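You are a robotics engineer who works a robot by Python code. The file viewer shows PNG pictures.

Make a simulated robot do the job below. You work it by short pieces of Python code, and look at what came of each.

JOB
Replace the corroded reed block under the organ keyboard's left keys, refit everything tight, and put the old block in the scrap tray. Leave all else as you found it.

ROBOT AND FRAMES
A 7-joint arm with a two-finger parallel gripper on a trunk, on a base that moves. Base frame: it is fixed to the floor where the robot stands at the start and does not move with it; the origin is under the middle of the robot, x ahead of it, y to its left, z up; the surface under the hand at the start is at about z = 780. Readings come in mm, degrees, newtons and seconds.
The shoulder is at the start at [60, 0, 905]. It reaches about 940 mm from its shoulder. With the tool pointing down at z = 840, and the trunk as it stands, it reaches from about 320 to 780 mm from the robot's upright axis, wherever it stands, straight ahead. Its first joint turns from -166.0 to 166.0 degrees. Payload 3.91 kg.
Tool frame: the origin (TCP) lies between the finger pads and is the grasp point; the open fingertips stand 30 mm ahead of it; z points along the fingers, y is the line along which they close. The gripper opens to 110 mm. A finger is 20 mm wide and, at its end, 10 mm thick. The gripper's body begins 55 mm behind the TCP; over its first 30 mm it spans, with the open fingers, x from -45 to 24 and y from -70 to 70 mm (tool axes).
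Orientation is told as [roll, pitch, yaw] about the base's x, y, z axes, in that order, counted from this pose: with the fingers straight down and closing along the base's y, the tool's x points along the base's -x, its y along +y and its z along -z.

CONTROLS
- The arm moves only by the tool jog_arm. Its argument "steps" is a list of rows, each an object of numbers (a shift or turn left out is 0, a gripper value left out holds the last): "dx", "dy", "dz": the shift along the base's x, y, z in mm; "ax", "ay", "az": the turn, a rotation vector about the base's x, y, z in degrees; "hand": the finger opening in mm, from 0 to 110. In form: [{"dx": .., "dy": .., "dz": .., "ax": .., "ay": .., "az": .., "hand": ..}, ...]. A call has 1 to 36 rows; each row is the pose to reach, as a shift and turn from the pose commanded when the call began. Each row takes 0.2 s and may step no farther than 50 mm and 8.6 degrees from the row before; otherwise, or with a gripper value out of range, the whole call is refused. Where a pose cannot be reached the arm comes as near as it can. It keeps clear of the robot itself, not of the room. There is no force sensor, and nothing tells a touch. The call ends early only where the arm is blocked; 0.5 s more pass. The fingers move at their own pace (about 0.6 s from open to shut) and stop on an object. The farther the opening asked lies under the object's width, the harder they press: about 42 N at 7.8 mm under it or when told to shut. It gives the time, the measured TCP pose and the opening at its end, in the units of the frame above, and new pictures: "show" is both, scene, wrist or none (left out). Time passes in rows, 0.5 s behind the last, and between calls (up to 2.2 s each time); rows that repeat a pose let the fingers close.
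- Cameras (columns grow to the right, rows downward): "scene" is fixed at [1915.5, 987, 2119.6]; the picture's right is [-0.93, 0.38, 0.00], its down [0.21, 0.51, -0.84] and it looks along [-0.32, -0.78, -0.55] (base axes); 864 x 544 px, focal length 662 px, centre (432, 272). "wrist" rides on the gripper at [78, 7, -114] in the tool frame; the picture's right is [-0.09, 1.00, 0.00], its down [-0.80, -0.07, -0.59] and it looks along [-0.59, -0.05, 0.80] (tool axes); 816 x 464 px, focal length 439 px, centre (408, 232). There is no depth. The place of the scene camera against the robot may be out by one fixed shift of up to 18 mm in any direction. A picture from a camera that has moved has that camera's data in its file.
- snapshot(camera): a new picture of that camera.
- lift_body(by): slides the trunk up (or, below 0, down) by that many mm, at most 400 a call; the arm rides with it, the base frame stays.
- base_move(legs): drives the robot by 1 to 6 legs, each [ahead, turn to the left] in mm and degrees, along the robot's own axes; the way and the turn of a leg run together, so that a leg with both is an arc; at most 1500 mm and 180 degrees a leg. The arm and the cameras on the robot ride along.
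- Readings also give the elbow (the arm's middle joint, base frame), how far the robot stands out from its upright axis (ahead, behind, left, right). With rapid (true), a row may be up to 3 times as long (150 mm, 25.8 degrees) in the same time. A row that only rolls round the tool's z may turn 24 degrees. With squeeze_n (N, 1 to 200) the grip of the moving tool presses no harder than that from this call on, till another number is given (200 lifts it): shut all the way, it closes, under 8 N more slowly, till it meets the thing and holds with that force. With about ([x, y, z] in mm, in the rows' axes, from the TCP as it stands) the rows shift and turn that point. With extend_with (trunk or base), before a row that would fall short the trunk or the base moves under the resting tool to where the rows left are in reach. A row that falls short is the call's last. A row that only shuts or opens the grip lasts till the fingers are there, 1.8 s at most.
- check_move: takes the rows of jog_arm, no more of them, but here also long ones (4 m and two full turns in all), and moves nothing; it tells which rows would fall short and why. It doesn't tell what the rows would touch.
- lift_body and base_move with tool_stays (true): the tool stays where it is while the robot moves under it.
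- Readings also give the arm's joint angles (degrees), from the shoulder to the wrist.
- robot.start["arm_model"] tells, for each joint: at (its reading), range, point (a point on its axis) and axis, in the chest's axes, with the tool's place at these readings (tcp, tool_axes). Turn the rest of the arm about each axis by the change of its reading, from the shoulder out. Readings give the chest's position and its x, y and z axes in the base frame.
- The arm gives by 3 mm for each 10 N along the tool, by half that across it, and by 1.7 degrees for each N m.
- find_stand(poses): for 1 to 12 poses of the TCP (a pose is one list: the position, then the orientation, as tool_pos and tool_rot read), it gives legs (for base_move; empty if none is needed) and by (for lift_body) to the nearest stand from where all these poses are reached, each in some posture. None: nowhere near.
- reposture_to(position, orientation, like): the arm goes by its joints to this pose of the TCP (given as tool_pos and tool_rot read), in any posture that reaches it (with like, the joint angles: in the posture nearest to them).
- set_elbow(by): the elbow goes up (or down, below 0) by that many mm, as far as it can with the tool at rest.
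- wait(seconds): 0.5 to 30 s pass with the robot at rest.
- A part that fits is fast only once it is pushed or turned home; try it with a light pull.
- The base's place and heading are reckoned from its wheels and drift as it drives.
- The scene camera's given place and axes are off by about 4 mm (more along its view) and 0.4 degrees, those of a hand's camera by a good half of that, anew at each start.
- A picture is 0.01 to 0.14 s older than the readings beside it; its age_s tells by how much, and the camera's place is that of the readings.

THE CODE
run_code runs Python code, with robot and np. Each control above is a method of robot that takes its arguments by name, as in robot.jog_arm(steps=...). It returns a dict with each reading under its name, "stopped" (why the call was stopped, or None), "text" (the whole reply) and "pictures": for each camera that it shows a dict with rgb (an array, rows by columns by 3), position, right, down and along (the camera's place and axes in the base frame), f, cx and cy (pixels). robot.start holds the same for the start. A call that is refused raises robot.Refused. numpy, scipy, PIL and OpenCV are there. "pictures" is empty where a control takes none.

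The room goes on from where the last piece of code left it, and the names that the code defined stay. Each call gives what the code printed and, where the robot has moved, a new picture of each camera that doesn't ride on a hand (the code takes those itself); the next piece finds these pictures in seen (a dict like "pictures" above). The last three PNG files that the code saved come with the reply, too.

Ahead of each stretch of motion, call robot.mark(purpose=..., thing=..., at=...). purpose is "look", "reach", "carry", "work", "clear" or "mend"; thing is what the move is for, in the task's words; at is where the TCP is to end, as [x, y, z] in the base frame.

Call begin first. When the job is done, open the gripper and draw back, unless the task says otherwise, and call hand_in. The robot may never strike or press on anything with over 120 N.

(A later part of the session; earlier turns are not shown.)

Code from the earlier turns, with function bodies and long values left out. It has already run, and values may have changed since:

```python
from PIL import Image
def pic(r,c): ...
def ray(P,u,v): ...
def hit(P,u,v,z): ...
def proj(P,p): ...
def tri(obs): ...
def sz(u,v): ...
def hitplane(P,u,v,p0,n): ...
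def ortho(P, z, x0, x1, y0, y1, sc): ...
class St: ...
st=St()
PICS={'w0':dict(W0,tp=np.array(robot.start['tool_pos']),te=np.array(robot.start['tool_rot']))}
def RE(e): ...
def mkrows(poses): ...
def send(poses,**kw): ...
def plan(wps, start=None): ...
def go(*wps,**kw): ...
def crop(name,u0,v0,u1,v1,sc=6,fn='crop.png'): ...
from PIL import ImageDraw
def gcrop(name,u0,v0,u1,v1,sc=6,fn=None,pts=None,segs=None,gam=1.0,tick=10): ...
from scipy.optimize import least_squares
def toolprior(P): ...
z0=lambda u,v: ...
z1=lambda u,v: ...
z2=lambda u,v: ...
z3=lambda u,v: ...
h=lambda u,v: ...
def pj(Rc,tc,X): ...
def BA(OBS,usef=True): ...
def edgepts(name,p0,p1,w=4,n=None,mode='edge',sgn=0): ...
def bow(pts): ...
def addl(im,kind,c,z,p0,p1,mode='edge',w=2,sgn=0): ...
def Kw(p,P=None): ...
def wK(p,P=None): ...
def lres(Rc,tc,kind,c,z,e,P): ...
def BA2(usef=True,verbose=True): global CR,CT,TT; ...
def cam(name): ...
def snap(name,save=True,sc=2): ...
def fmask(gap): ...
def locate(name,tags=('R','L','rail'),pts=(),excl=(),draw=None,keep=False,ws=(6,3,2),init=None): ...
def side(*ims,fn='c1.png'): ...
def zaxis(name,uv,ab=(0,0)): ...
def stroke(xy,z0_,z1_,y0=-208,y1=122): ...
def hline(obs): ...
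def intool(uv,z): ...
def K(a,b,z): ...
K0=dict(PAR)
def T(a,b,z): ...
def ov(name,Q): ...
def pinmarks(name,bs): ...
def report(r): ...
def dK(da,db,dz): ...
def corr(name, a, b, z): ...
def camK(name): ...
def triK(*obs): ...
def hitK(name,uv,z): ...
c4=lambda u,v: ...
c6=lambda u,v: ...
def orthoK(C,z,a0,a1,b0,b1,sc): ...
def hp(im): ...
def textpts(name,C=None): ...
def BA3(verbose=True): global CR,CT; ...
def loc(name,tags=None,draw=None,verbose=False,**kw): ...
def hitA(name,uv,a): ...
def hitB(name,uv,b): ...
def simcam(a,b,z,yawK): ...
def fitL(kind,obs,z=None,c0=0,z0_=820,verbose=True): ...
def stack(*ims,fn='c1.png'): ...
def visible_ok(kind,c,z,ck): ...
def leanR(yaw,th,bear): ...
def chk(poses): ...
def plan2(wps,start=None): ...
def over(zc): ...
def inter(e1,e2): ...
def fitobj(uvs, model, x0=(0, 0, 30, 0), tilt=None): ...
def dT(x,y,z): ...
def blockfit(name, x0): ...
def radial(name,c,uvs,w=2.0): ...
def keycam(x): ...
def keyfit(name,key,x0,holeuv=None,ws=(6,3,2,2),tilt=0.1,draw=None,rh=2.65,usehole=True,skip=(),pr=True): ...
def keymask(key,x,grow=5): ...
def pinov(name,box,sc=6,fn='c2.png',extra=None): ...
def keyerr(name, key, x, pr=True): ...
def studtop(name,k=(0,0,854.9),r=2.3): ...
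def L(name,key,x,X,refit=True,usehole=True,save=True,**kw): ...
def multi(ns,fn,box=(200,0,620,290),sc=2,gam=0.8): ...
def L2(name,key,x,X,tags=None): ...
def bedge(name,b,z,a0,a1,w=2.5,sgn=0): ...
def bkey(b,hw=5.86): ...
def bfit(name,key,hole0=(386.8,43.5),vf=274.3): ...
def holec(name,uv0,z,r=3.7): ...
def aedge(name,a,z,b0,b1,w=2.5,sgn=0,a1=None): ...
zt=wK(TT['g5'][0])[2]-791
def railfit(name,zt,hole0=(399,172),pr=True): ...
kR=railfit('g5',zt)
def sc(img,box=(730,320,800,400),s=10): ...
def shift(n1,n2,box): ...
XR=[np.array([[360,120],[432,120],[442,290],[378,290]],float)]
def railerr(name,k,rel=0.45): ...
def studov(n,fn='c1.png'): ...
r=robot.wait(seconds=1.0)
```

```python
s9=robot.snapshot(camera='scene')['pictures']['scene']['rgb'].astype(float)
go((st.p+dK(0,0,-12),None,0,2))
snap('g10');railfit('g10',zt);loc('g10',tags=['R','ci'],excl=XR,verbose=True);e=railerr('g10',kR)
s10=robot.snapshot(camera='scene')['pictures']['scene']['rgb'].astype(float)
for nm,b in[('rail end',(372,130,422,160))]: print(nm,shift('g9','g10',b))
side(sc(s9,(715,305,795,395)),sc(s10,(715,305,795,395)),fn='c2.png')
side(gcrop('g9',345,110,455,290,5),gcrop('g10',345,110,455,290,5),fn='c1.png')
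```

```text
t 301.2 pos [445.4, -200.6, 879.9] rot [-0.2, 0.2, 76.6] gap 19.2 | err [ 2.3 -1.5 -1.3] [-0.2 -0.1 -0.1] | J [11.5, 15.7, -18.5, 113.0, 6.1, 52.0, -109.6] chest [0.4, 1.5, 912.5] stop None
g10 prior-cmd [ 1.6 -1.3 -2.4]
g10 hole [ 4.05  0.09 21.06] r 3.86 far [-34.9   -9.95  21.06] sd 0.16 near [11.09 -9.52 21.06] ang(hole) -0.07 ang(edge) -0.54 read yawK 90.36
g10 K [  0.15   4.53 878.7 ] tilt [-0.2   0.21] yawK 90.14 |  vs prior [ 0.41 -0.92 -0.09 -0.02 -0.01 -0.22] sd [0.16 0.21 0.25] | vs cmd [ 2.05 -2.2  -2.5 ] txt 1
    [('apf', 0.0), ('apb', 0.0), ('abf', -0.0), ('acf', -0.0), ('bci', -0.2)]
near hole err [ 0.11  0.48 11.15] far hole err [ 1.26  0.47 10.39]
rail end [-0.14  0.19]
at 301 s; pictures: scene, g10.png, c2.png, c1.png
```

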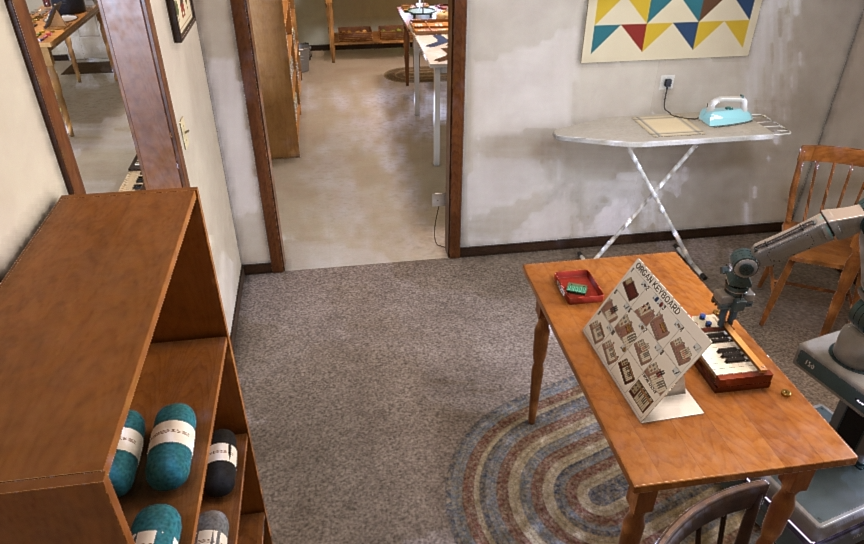

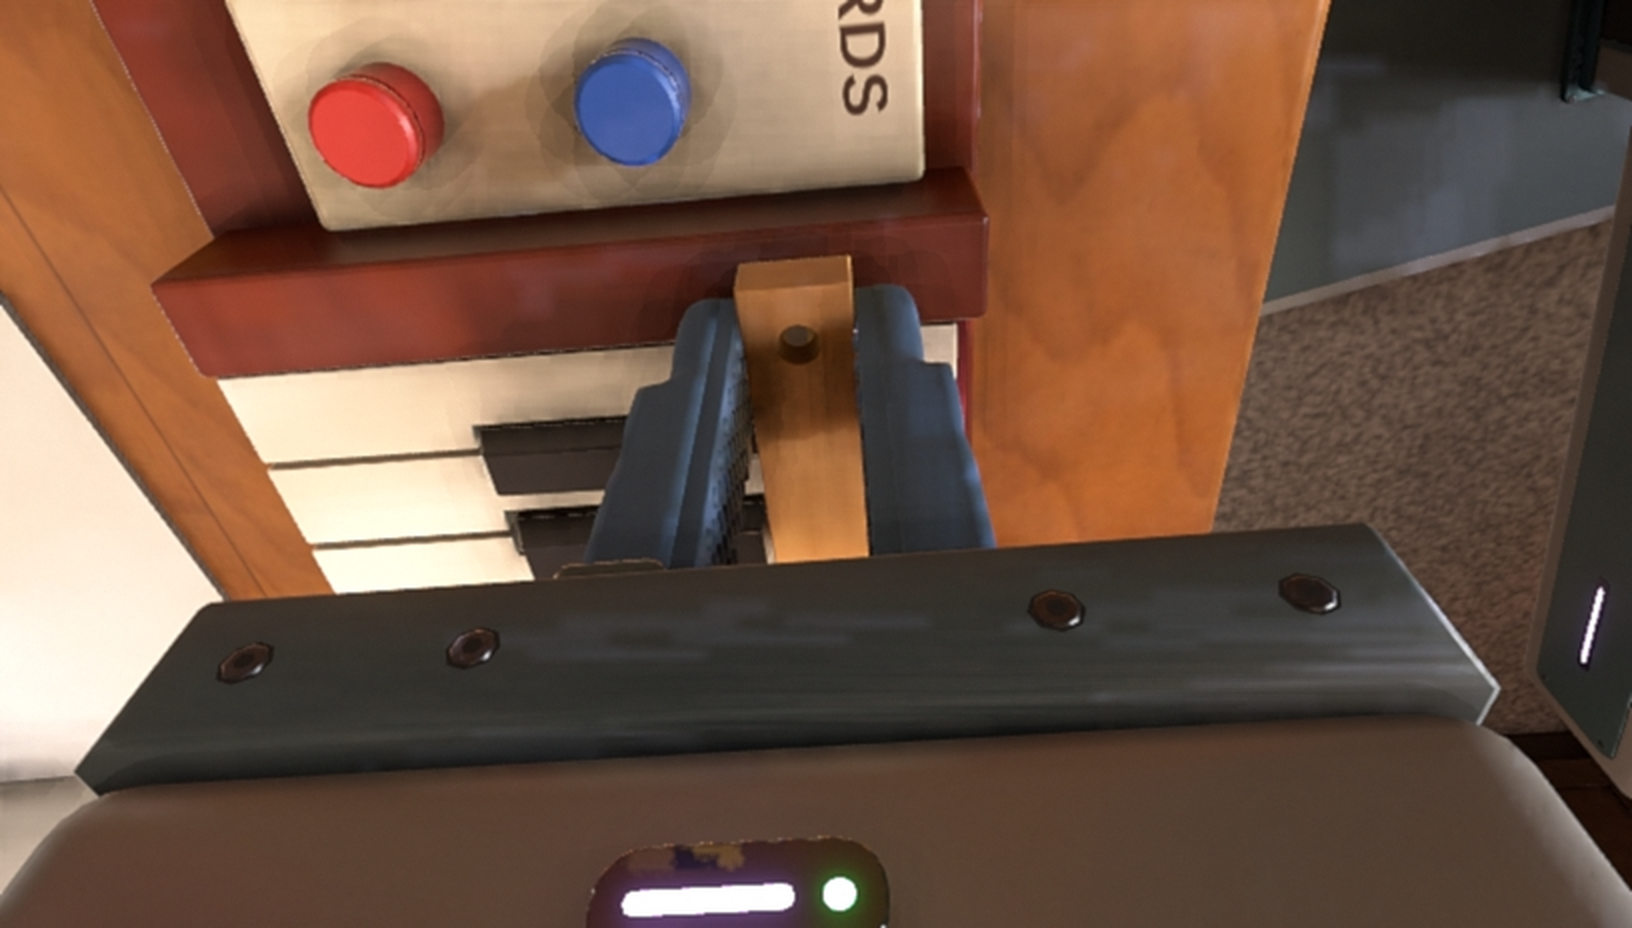

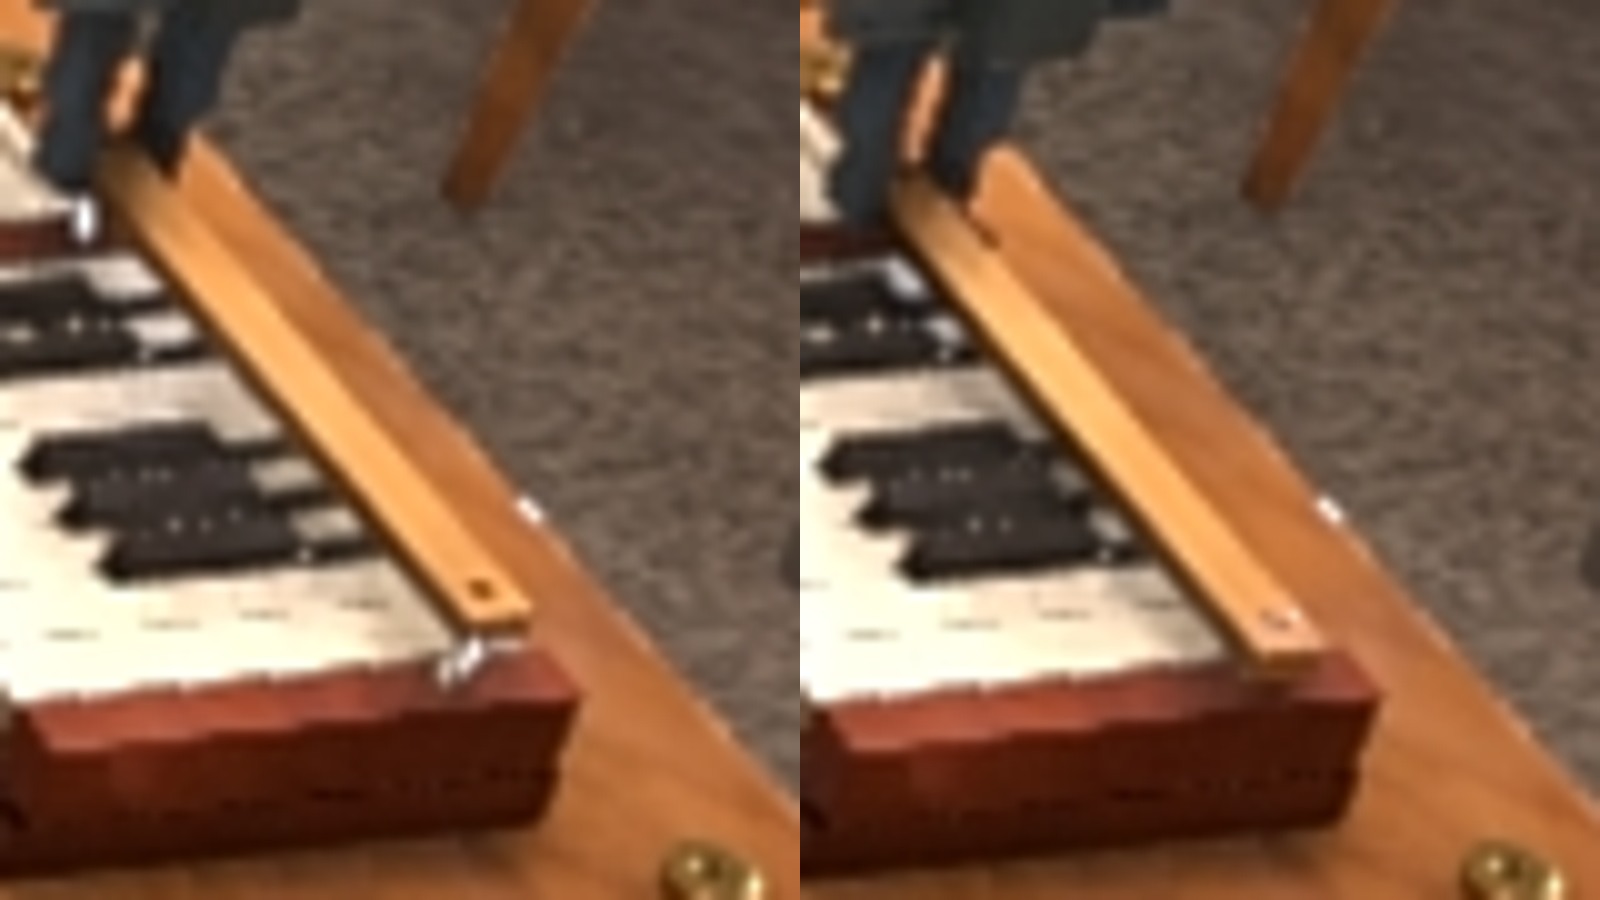

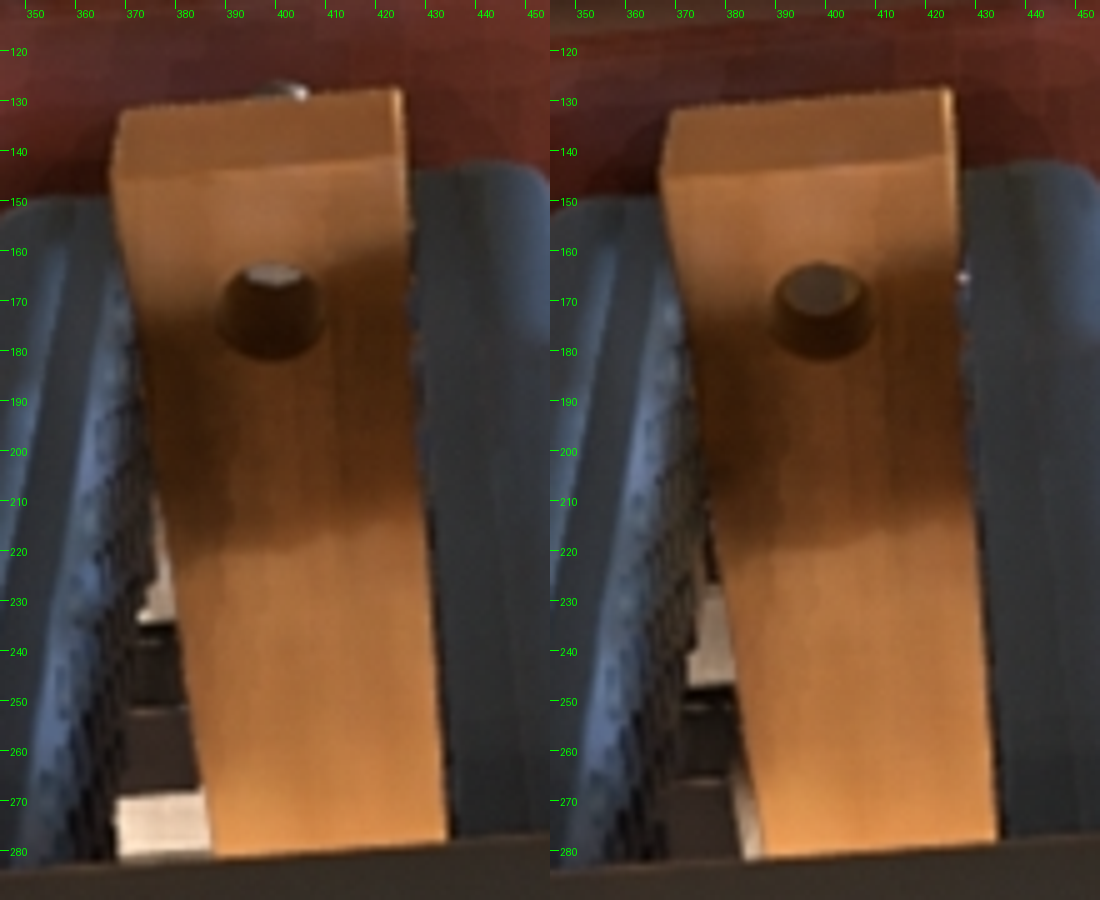

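```python
robot.mark(purpose='work',thing='key rail',at=Kw([0.14,3.9,867.3]).tolist())
go((st.p+dK(0,-0.3,-13.7),None,0,2.8))
snap('g11');loc('g11',tags=['R','ci'],excl=XR,verbose=True);e=railerr('g11',kR)
s11=robot.snapshot(camera='scene')['pictures']['scene']['rgb'].astype(float)
side(sc(s10,(715,305,795,395)),sc(s11,(715,305,795,395)),fn='c2.png')
for n in ['n4','n5','a1','a2','a3','b1','b2','r1','r2','r3','r4','r5','a4','a5','w7','w8','w9']:
    P=PICS[n]; print(n,'cmd',P['cp'].round(1),'ce',P['ce'].round(2),'read',P['tp'].round(1),'visK',wK(TT[n][0]).round(1) if n in TT else None,P['gap'])
```

```text
t 302.3 pos [444.3, -199.6, 868.2] rot [-0.2, 0.1, 76.6] gap 19.2 | err [ 1.3 -0.2  0.7] [-0.1 -0.2 -0.1] | J [11.9, 16.6, -18.2, 113.9, 6.6, 50.3, -110.2] chest [0.1, 1.6, 912.7] stop None
g11 prior-cmd [1.4 0.  0.8]
g11 K [ -0.55   4.59 867.65] tilt [-0.18  0.12] yawK 90.11 |  vs prior [ 0.01 -1.72 -0.64 -0.02  0.01 -0.23] sd [0.14 0.19 0.24] | vs cmd [ 1.45 -1.68  0.15] txt 1
    [('apf', -0.0), ('apb', 0.0), ('abf', -0.0), ('acf', -0.1), ('bci', -0.2)]
near hole err [-0.6   0.59  0.1 ] far hole err [ 0.66  0.59 -0.36]
n4 cmd [ 501.9 -168.8  876.3] ce [ 0.    0.   76.21] read [ 502.3 -170.5  874. ] visK [ 48.4  48.3 873.4] 48.7
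n5 cmd [ 501.8 -169.7  855.9] ce [ 0.    0.   76.31] read [ 502.  -171.1  854. ] visK [ 48.2  46.7 853.5] 48.7
a1 cmd [ 348.1 -321.   819.6] ce [0. 0. 2.] read [ 349.4 -323.   818.3] visK None 24.5
a2 cmd [ 348.1 -321.   813.9] ce [0. 0. 1.] read [ 350.2 -323.1  813.2] visK None 24.5
a3 cmd [ 367.3 -305.   921.6] ce [  0.   0. -25.] read [ 371.1 -306.   921.3] visK [ -47.5 -114.6  920.4] 40.6
b1 cmd [492.    1.7 906.6] ce [   0.    0. -185.] read [490.1  -0.7 904.8] visK [ -3.5 209.5 905.2] 40.6
b2 cmd [492.1   2.2 881.6] ce [   0.     0.  -178.5] read [491.1  -1.8 879.8] visK [ -2.6 208.7 880.4] 38.4
r1 cmd [492.9   3.9 883. ] ce [  0.    0.  151.5] read [492.1   1.5 881. ] visK [ -1.7 210.9 880.9] 23.0
r2 cmd [492.9   3.9 884.2] ce [  0.    0.  151.5] read [493.7   1.6 881.5] visK [ -1.7 210.9 881.2] 24.6
r3 cmd [492.9   3.9 885.1] ce [  0.    0.  151.5] read [492.5   2.1 882.7] visK [ -1.6 210.9 882.6] 24.8
r4 cmd [492.9   3.9 888.5] ce [  0.    0.  151.5] read [495.1   1.4 883.5] visK [  0.3 212.9 882.7] 23.2
r5 cmd [492.9   3.9 889.5] ce [  0.    0.  151.5] read [493.6   2.1 887.5] visK [ -2.2 211.9 888.1] 24.8
a4 cmd [439.7  64.9 813.3] ce [ 0.  0. 92.] read [440.8  65.  812.6] visK None 24.8
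a5 cmd [ 467.  -101.8  931.6] ce [ 0.   0.  76.3] read [465.5 -96.8 930.9] visK [ -4.7 109.7 930.6] 35.8
w7 cmd [ 443.2 -205.8  886. ] ce [  0.   0. 122.] read [ 444.4 -207.8  881.6] visK None 23.4
w8 cmd [ 443.2 -205.8  886.5] ce [  0.   0. 122.] read [ 443.9 -207.2  881.7] visK None 24.1
w9 cmd [ 443.  -205.5  887.5] ce [  0.   0. 122.] read [ 443.7 -207.2  880.3] visK None 24.5
at 302 s; pictures: scene, g11.png, c2.png
```

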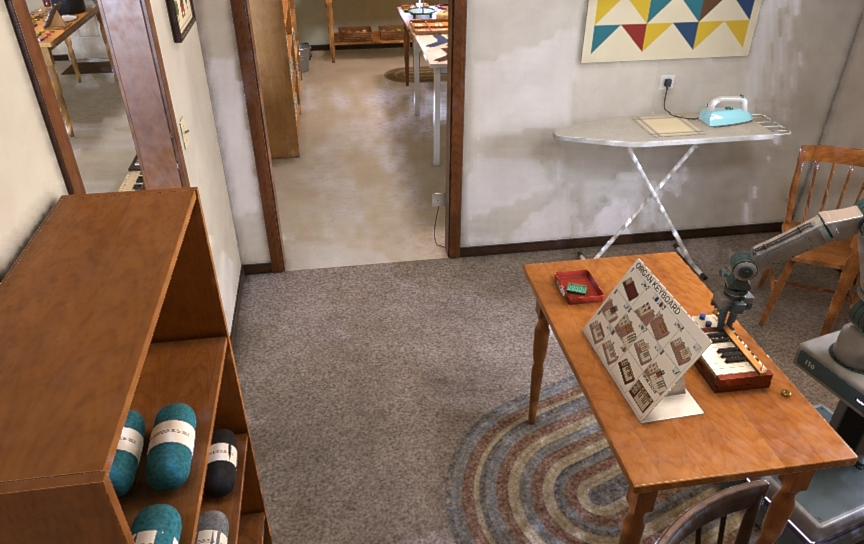

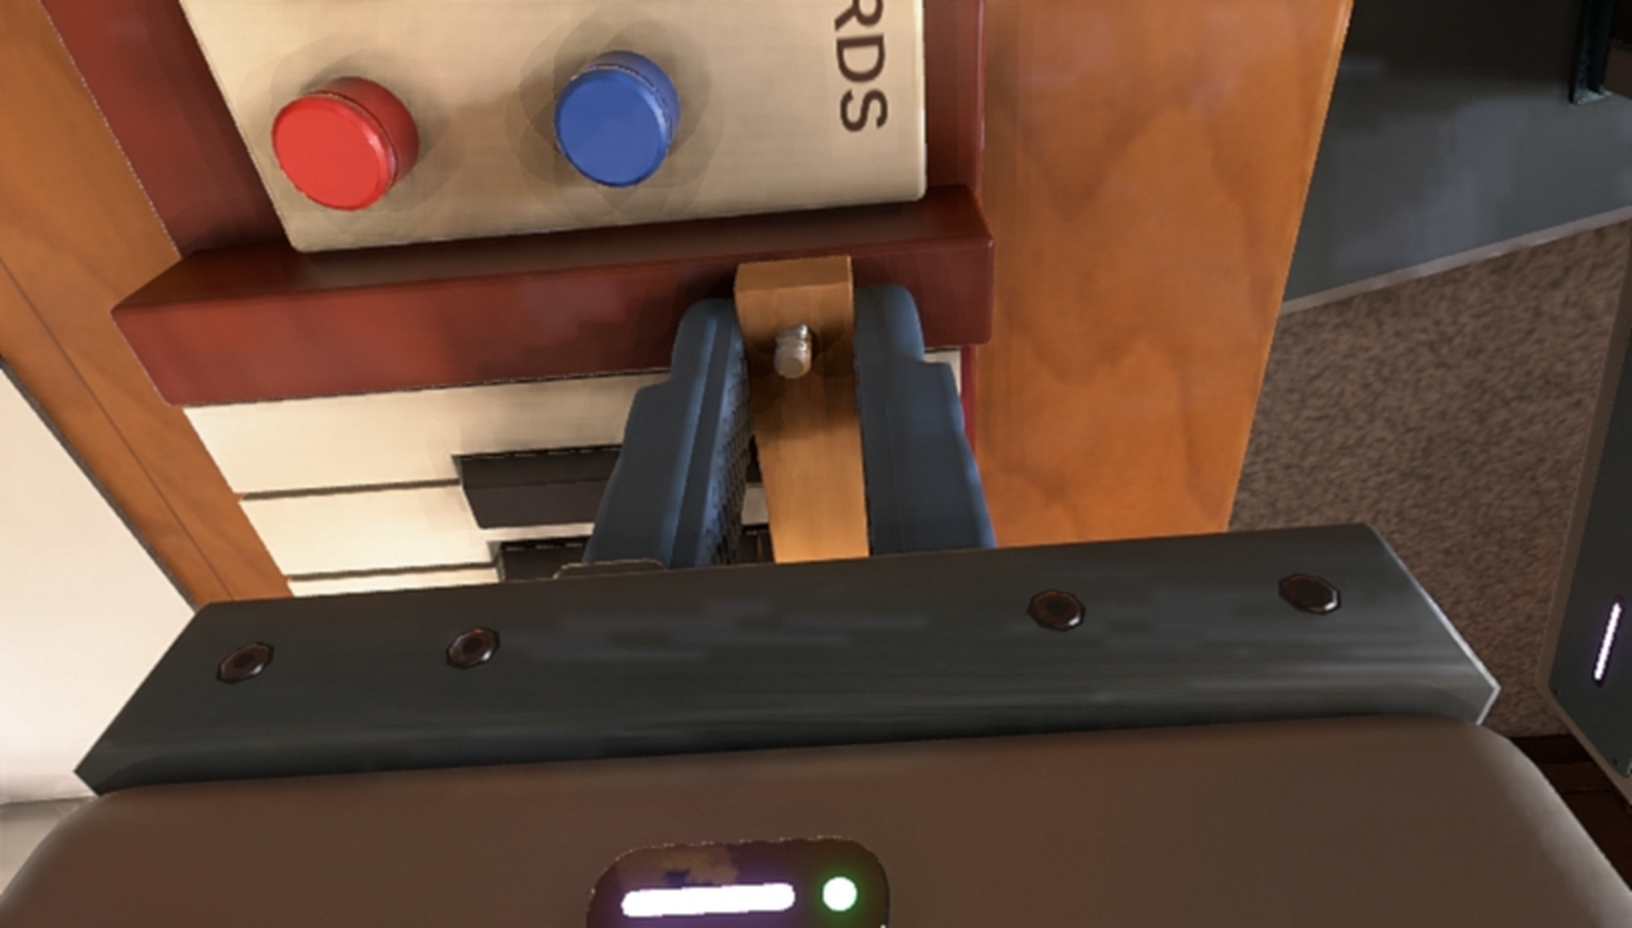

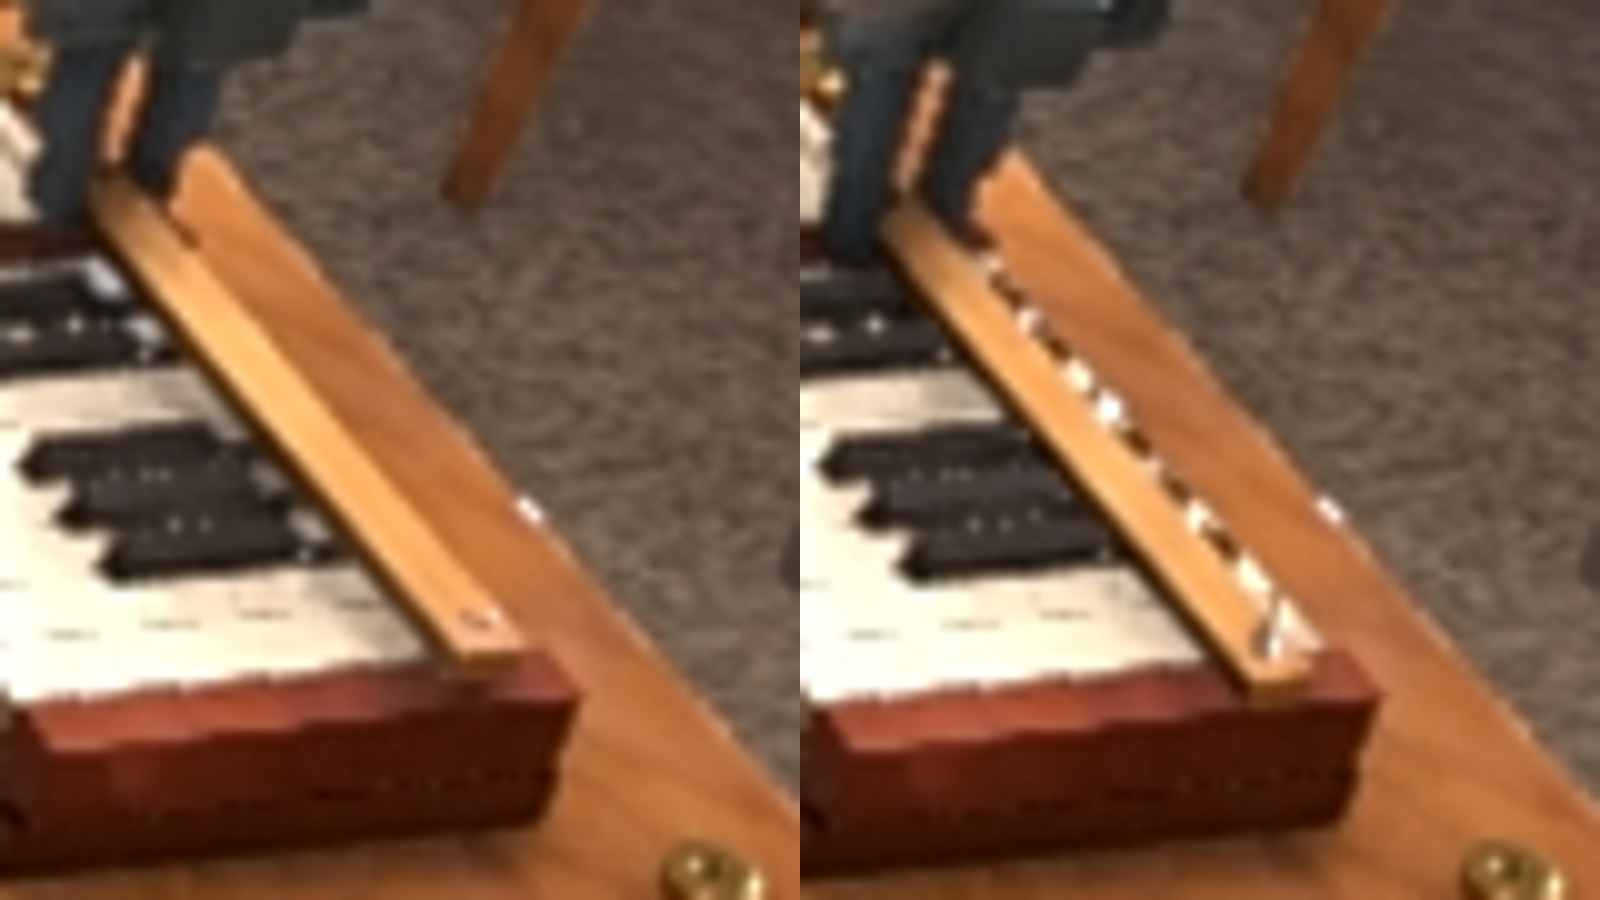

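```python
print({k:v for k,v in st.last.items() if k not in('pictures','text')})
for n in ['w2','w3','w4','w5','w6']:
    P=PICS[n]; print(n,'cmd',P['cp'].round(1),'ce',P['ce'].round(2),'read',P['tp'].round(1),P['te'],'visK',wK(TT[n][0]).round(1) if n in TT else None,P['gap'])
def multi3(ns,fn,box=(330,110,470,250),sc_=4,gam=0.8,c=3):
    ims=[gcrop(n,*box,sc_,gam=gam,tick=20) for n in ns];w,h_=ims[0].size
    o=Image.new('RGB',(w*c,h_*((len(ims)+c-1)//c)))
    for i,m in enumerate(ims): o.paste(m,((i%c)*w,(i//c)*h_));ImageDraw.Draw(o).text(((i%c)*w+40,(i//c)*h_+30),ns[i],fill=(255,255,0))
    o.save(fn)
multi3(['w4','w5','w9','a1','a2','b2','r1','r4','a4'],'c1.png')
Image.fromarray(PICS['a3']['rgb']).resize((1632,928),Image.LANCZOS).save('c2.png')
```

```text
{'stopped': None, 'time_s': 302.3, 'tool_pos': [444.3, -199.6, 868.2], 'tool_rot': [-0.2, 0.1, 76.6], 'finger_gap': 19.2, 'joint angles': [11.9, 16.6, -18.2, 113.9, 6.6, 50.3, -110.2], 'elbow': [197.5, -40.8, 1262.4], "joints allow a turn about the tool's z of": [330.0, -70.0], 'trunk travel left (down, up)': [-353.0, 257.0], 'robot x, y, heading': [1.0, 3.7, 0.3], 'stands out': [504.0, 250.0, 258.0, 301.0], 'chest position': [0.1, 1.6, 912.7], 'chest axes': [[1.0, -0.0001, 0.0006], [0.0001, 1.0, -0.0006], [-0.0006, 0.0006, 1.0]]}
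w2 cmd [ 445. -200.  955.] ce [   0.    0. -103.] read [ 446.4 -200.2  952.7] [  -0.1   -0.1 -102.7] visK [  1.    5.8 952.7] 49.6
w3 cmd [ 444. -209.  912.] ce [   0.    0. -193.] read [ 445.  -209.2  909.3] [  0.   -0.1 166.9] visK [  2.1  -3.9 909.8] 44.1
w4 cmd [ 442.8 -206.8  882. ] ce [   0.    0. -208.] read [ 443.1 -208.9  880.2] [ -0.1  -0.1 151.8] visK [ -0.5  -4.2 880.2] 40.1
w5 cmd [ 443.2 -205.6  881. ] ce [   0.    0. -118.] read [ 443.5 -208.   880.5] [  -0.1    0.2 -117.5] visK [ -0.3  -1.4 880. ] 23.8
w6 cmd [ 443.2 -205.8  882.5] ce [  0.   0. 122.] read [ 444.5 -207.8  881.6] [  0.    0.1 122.2] visK [  0.6  -2.5 880.8] 23.4
at 302 s; pictures: c1.png, c2.png
```

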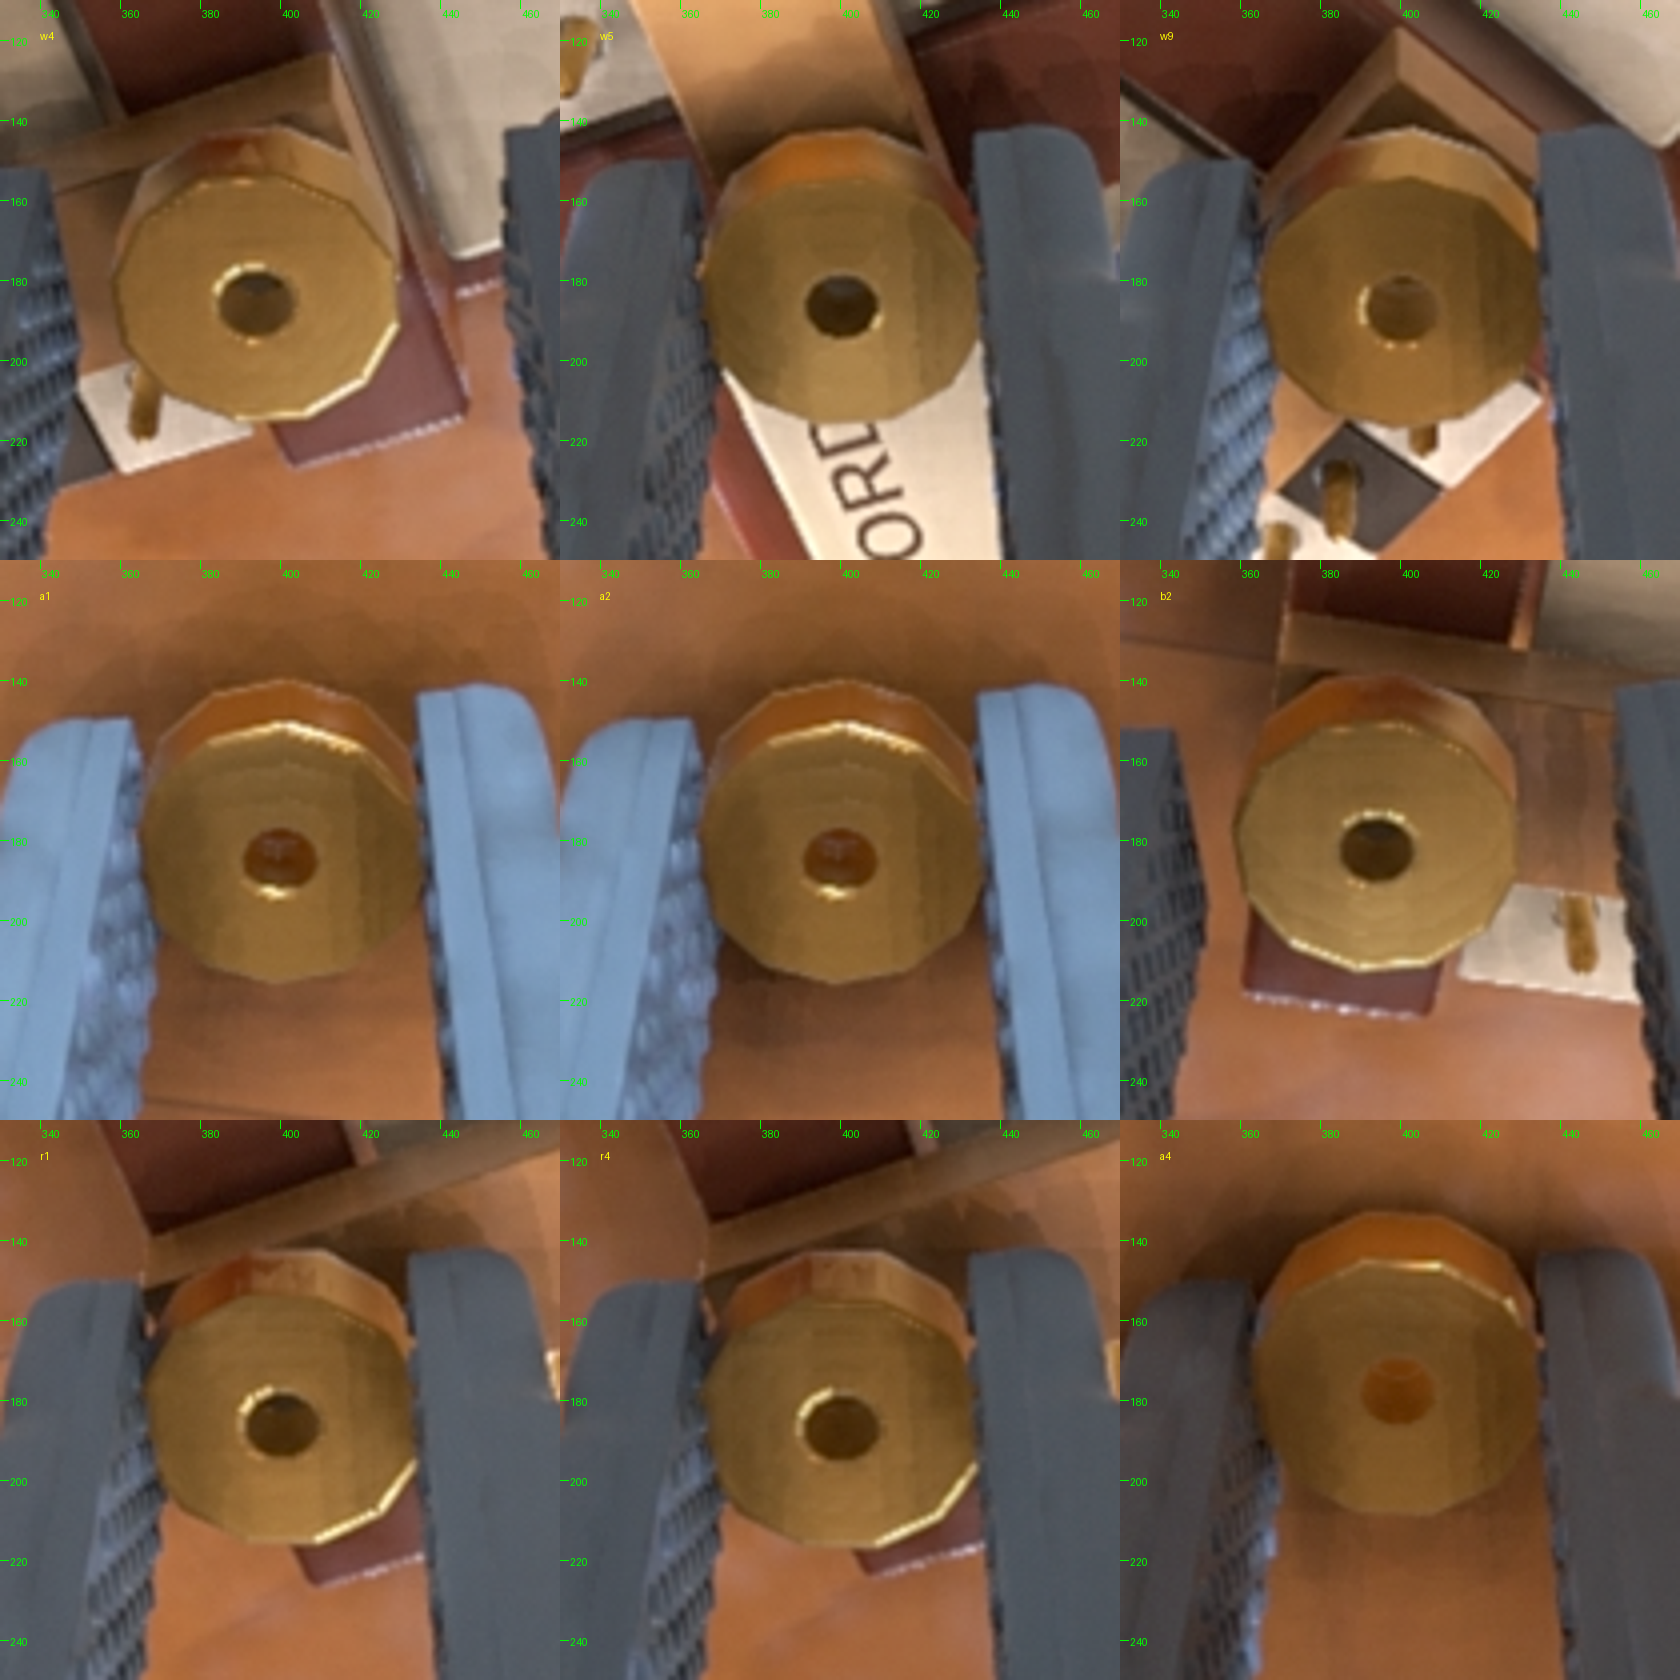

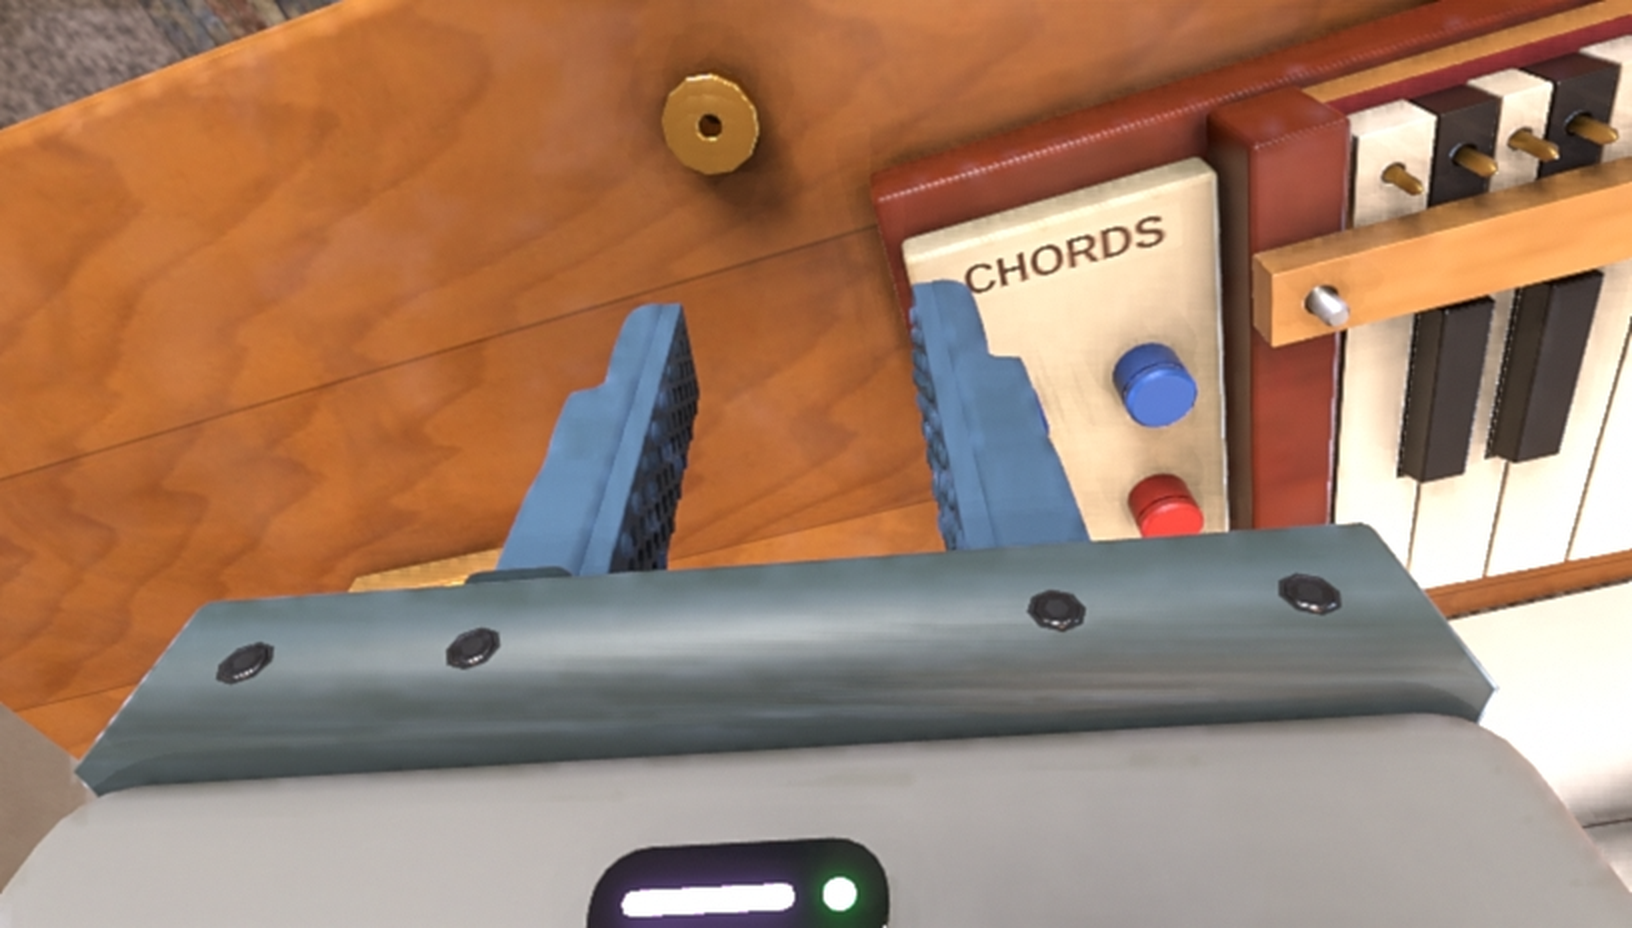

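```python
def nutfit(name,zt,uv0=(400,186),Rn=12.45,draw=None,pr=True,freez=False):
    # nut top at depth zt in the tool frame: centre (tool x,y) and angle of its flats' normals in the tool frame (mod 30)
    m=fmask(PICS[name]['gap']);k=intool(uv0,zt);th=np.linspace(0,2*np.pi,24,endpoint=False)
    for w in(4,3,2,1.5):
        c=pj(CR,CT,k)[0];ring=pj(CR,CT,k+np.c_[3.25*np.cos(th),3.25*np.sin(th),0*th]);q=radial(name,c,ring,w=w);Q=np.array([intool(u,zt) for u in q])
        s=least_squares(lambda u:np.linalg.norm(Q[:,:2]-u[:2],axis=1)-u[2],[*k[:2],3.25],loss='cauchy',f_scale=0.12);k[:2]=s.x[:2]
    kh=k.copy();th=np.radians(np.arange(0,360,2.5));best=None
    c=pj(CR,CT,k)[0];ring=pj(CR,CT,k+np.c_[12.2*np.cos(th),12.2*np.sin(th),0*th])
    ok=np.ones(len(th),bool) if PICS[name]['gap']>30 else np.abs(np.sin(th))<0.8
    q=radial(name,c,ring[ok],w=2.5);Q=np.array([intool(u,zt) for u in q])[:,:2]
    def res(u):
        d=Q-u[:2];a=(np.degrees(np.arctan2(d[:,1],d[:,0]))-u[2]+15)%30-15
        return np.linalg.norm(d,axis=1)*np.cos(np.radians(a))-u[3]
    for ph in(0,10,20):
        s=least_squares(res,[*k[:2],ph,12.0],loss='cauchy',f_scale=0.08,x_scale=[1,1,10,1])
        if best is None or s.cost<best.cost: best=s
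    u=best.x;ph=(u[2]+15)%30-15
    yaw=PICS[name]['te'][2];fl=(yaw-ph)%30
    if pr: print(name,'hole',kh[:2].round(2),'rim',u[:2].round(2),'apothem',round(u[3],2),'flats in tool',round(ph,1),'flats at yaw',round(fl,1),'mod 30; mad',np.median(np.abs(best.fun)).round(2),'gap',PICS[name]['gap'])
    if draw:
        a=np.radians(ph+15+30*np.arange(13));r_=u[3]/np.cos(np.radians(15))
        return gcrop(name,int(c[0])-60,max(0,int(c[1])-60),int(c[0])+60,max(0,int(c[1])-60)+120,5,None,gam=0.8,segs=[pj(CR,CT,np.c_[u[0]+r_*np.cos(a),u[1]+r_*np.sin(a),zt+0*a])])
    return np.array([*((kh[:2]+u[:2])/2),zt]),ph,u[3]
side(nutfit('w4',20.3,(394,186),draw=1),nutfit('w5',20.3,draw=1),nutfit('a2',20.3,draw=1),fn='c1.png')
for n,uv in[('w6',(400,186)),('w7',(400,186)),('w8',(400,186)),('w9',(400,186)),('b2',(394,183)),('r1',(400,186)),('r2',(400,186)),('r3',(400,186)),('r4',(400,186)),('r5',(400,186)),('a4',(400,178))]: nutfit(n,20.3,uv)
loc('a3',tags=['R']);print(hitK('a3',h(709,125),792.3),Kw(hitK('a3',h(709,125),792.3)))
def chk2(wps):
    ps=plan(wps);r=robot.check_move(steps=mkrows(ps)[:36]);print(r['text'][:600])
chk2([(K(0,0,884),140,None,50,40),(None,-230,None,50,40)])
```

```text
w4 hole [-0.77 -2.26] rim [-0.74 -1.88] apothem 12.32 flats in tool 2.8 flats at yaw 29.0 mod 30; mad 0.18 gap 40.1
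w5 hole [-1.22 -0.03] rim [-1.15  0.  ] apothem 12.57 flats in tool 0.6 flats at yaw 1.9 mod 30; mad 0.04 gap 23.8
a2 hole [-0.54 -0.08] rim [-0.46 -0.05] apothem 12.87 flats in tool -6.6 flats at yaw 7.7 mod 30; mad 0.07 gap 24.5
w6 hole [-1.63 -0.05] rim [-1.51 -0.06] apothem 12.56 flats in tool -5.0 flats at yaw 7.2 mod 30; mad 0.04 gap 23.4
w7 hole [-1.61 -0.02] rim [-1.49 -0.08] apothem 12.55 flats in tool -5.3 flats at yaw 7.5 mod 30; mad 0.04 gap 23.4
w8 hole [-1.71 -0.08] rim [-1.59 -0.06] apothem 12.63 flats in tool -4.9 flats at yaw 7.0 mod 30; mad 0.04 gap 24.1
w9 hole [-1.56 -0.09] rim [-1.41 -0.1 ] apothem 12.63 flats in tool -6.1 flats at yaw 8.1 mod 30; mad 0.04 gap 24.5
b2 hole [ 0.63 -2.07] rim [ 0.48 -2.02] apothem 12.39 flats in tool -0.3 flats at yaw 1.9 mod 30; mad 0.14 gap 38.4
r1 hole [-1.14  0.02] rim [-1.09  0.06] apothem 12.64 flats in tool 5.8 flats at yaw 26.0 mod 30; mad 0.05 gap 23.0
r2 hole [-1.48 -0.02] rim [-1.43  0.04] apothem 12.67 flats in tool 6.5 flats at yaw 25.0 mod 30; mad 0.07 gap 24.6
r3 hole [-1.36 -0.01] rim [-1.32  0.03] apothem 12.64 flats in tool 6.1 flats at yaw 25.6 mod 30; mad 0.08 gap 24.8
r4 hole [-1.41 -0.07] rim [-1.42 -0.06] apothem 12.76 flats in tool 6.5 flats at yaw 25.3 mod 30; mad 0.05 gap 23.2
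r5 hole [ 2.26 -0.05] rim [2.3  0.01] apothem 12.67 flats in tool 8.2 flats at yaw 23.5 mod 30; mad 0.08 gap 24.8
a4 hole [ 2.3  -0.03] rim [ 2.19 -0.09] apothem 12.6 flats in tool 7.8 flats at yaw 24.4 mod 30; mad 0.08 gap 24.8
a3 K [ -48.06 -113.17  921.48] tilt [ 0.09 -0.16] yawK -11.22 |  vs prior [-0.35  2.34  0.62  0.07 -0.03  0.  ] sd [0.48 0.36 0.93] | vs cmd [ 2.91  0.91 -0.12] txt 2
[ -66.06 -134.65  792.3 ] [ 347.62134985 -320.6776822   792.3       ]
every row is in reach
at 302 s; pictures: scene, c1.png
```

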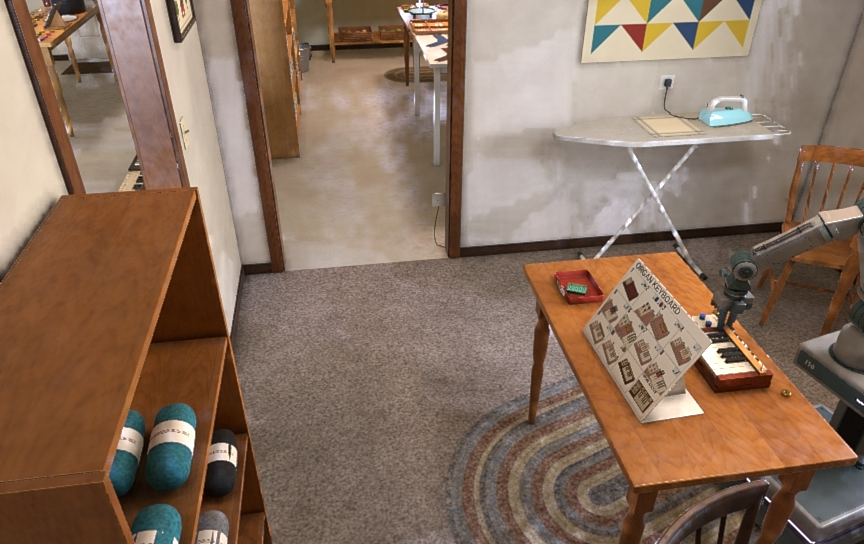

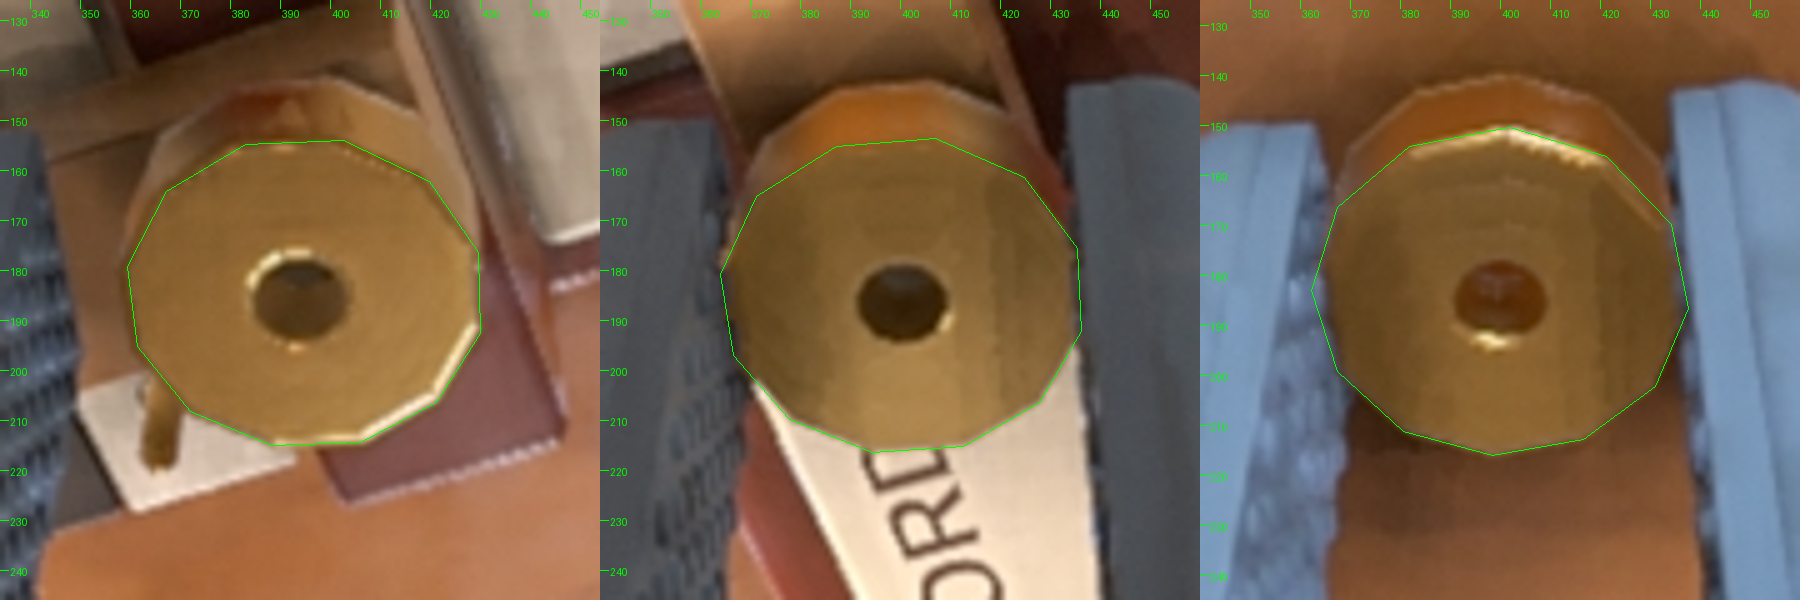

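```python
print(K0)
robot.mark(purpose='clear',thing='key rail',at=Kw([-4,0,892]).tolist())
p0=st.p.copy()
go((p0+[0,0,2.5],None,30,3),(None,None,30),(p0+[0,0,14],None,32,13),(K(-4,0,893),None,36,16))
snap('h0')
robot.mark(purpose='reach',thing='left rail nut',at=Kw([-66,-134.6,812.5]).tolist())
go((K(-50,-95,888),90,38,38),(K(-66,-133,858),97.7,38,26),(K(-66.5,-135,838),None,38,20),(K(-66.5,-135,831),None,38,3.5))
snap('h1');P=PICS['h1'];zt1=toolprior(P)[0][2]-792.3
uv=pj(toolprior(P)[1]@CR,toolprior(P)[0]+toolprior(P)[1]@CT,[347.6,-320.7,792.3])[0];print(uv,zt1)
nutfit('h1',zt1,uv,draw=1).save('c1.png')
```

```text
{'ox': np.float64(443.07946018264033), 'oy': np.float64(-207.28695890834464), 'psi': np.float64(-13.318284908181113), 'zn': np.float64(860.1249738373915), 'zw': np.float64(832.4734024235004), 'zc': np.float64(833.8027941320403), 'zr': np.float64(846.9142067541982), 'zp': np.float64(817.9468850316998), 'zb': np.float64(803.3963367823778), 'zk': 844.0, 'zpin': np.float64(842.402320167405), 'zt': np.float64(779.0942729838072), 'af': np.float64(126.41557961786879), 'ab': np.float64(-30.96754001762039), 'arf': np.float64(9.815873737875332), 'arb': np.float64(-9.899458481899982), 'apf': np.float64(98.35529274026663), 'apb': np.float64(-25.73953220444479), 'abf': np.float64(132.9491666905509), 'abb': -35.0, 'acf': 134.0, 'acb': -35.0, 'apin': np.float64(-19.924776452838493), 'bco': np.float64(-10.715841544265235), 'bci': 10.0, 'bpl': np.float64(-91.7887720677329), 'bbl': -94.0, 'bC0': 12.0, 'zero': 0.0, 'zbb': np.float64(832.9569123534326), 'zrb': np.float64(832.218088067923), 'abl': np.float64(26.538290437799283), 'ard': 75.0, 'bb1': np.float64(-74.30159091845464), 'bb2': np.float64(-34.490120505381995), 'ared': np.float64(74.42393597737089), 'bn2': np.float64(212.52320381503864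), 'g1': np.float64(35.77151103104149), 'g2': np.float64(59.24822621801392), 'g3': np.float64(82.76407252321354), 'g4': np.float64(106.20472484563444), 'g5': np.float64(129.70735076353515), 'g6': np.float64(153.1670197198838), 'g7': np.float64(176.65150134687102), 'bC8': np.float64(199.70210796897717), 'p0': np.float64(20.906749709306343), 'p1': np.float64(35.63974891814146), 'p3': np.float64(59.43849805337965), 'p4': np.float64(74.14440074521461), 'aseam': np.float64(-20.985114202448486)}
t 303.7 pos [441.4, -205.0, 893.4] rot [-0.2, 0.2, 76.6] gap 36.0 | err [ 2.1 -2.3 -1.9] [-0.2 -0.1 -0.1] | J [12.1, 14.3, -18.6, 112.1, 5.5, 54.3, -109.8] chest [0.3, 1.5, 912.5] stop None
h0 prior-cmd [ 2.2 -2.  -2. ]
t 306.2 pos [348.2, -320.2, 830.1] rot [0.0, 0.0, 97.7] gap 38.0 | err [ 1.8 -1.3 -3.2] [0. 0. 0.] | J [32.1, 20.0, -18.9, 116.4, 9.1, 45.1, -154.2] chest [0.4, 1.4, 912.5] stop None
h1 prior-cmd [ 1.4 -1.4 -3.1]
[401.35951609 159.67664284] 37.89656499356204
h1 hole [0.72 0.78] rim [0.74 0.79] apothem 12.54 flats in tool -0.5 flats at yaw 8.2 mod 30; mad 0.07 gap 38.0
at 306 s; pictures: scene, h0.png, h1.png, c1.png
```

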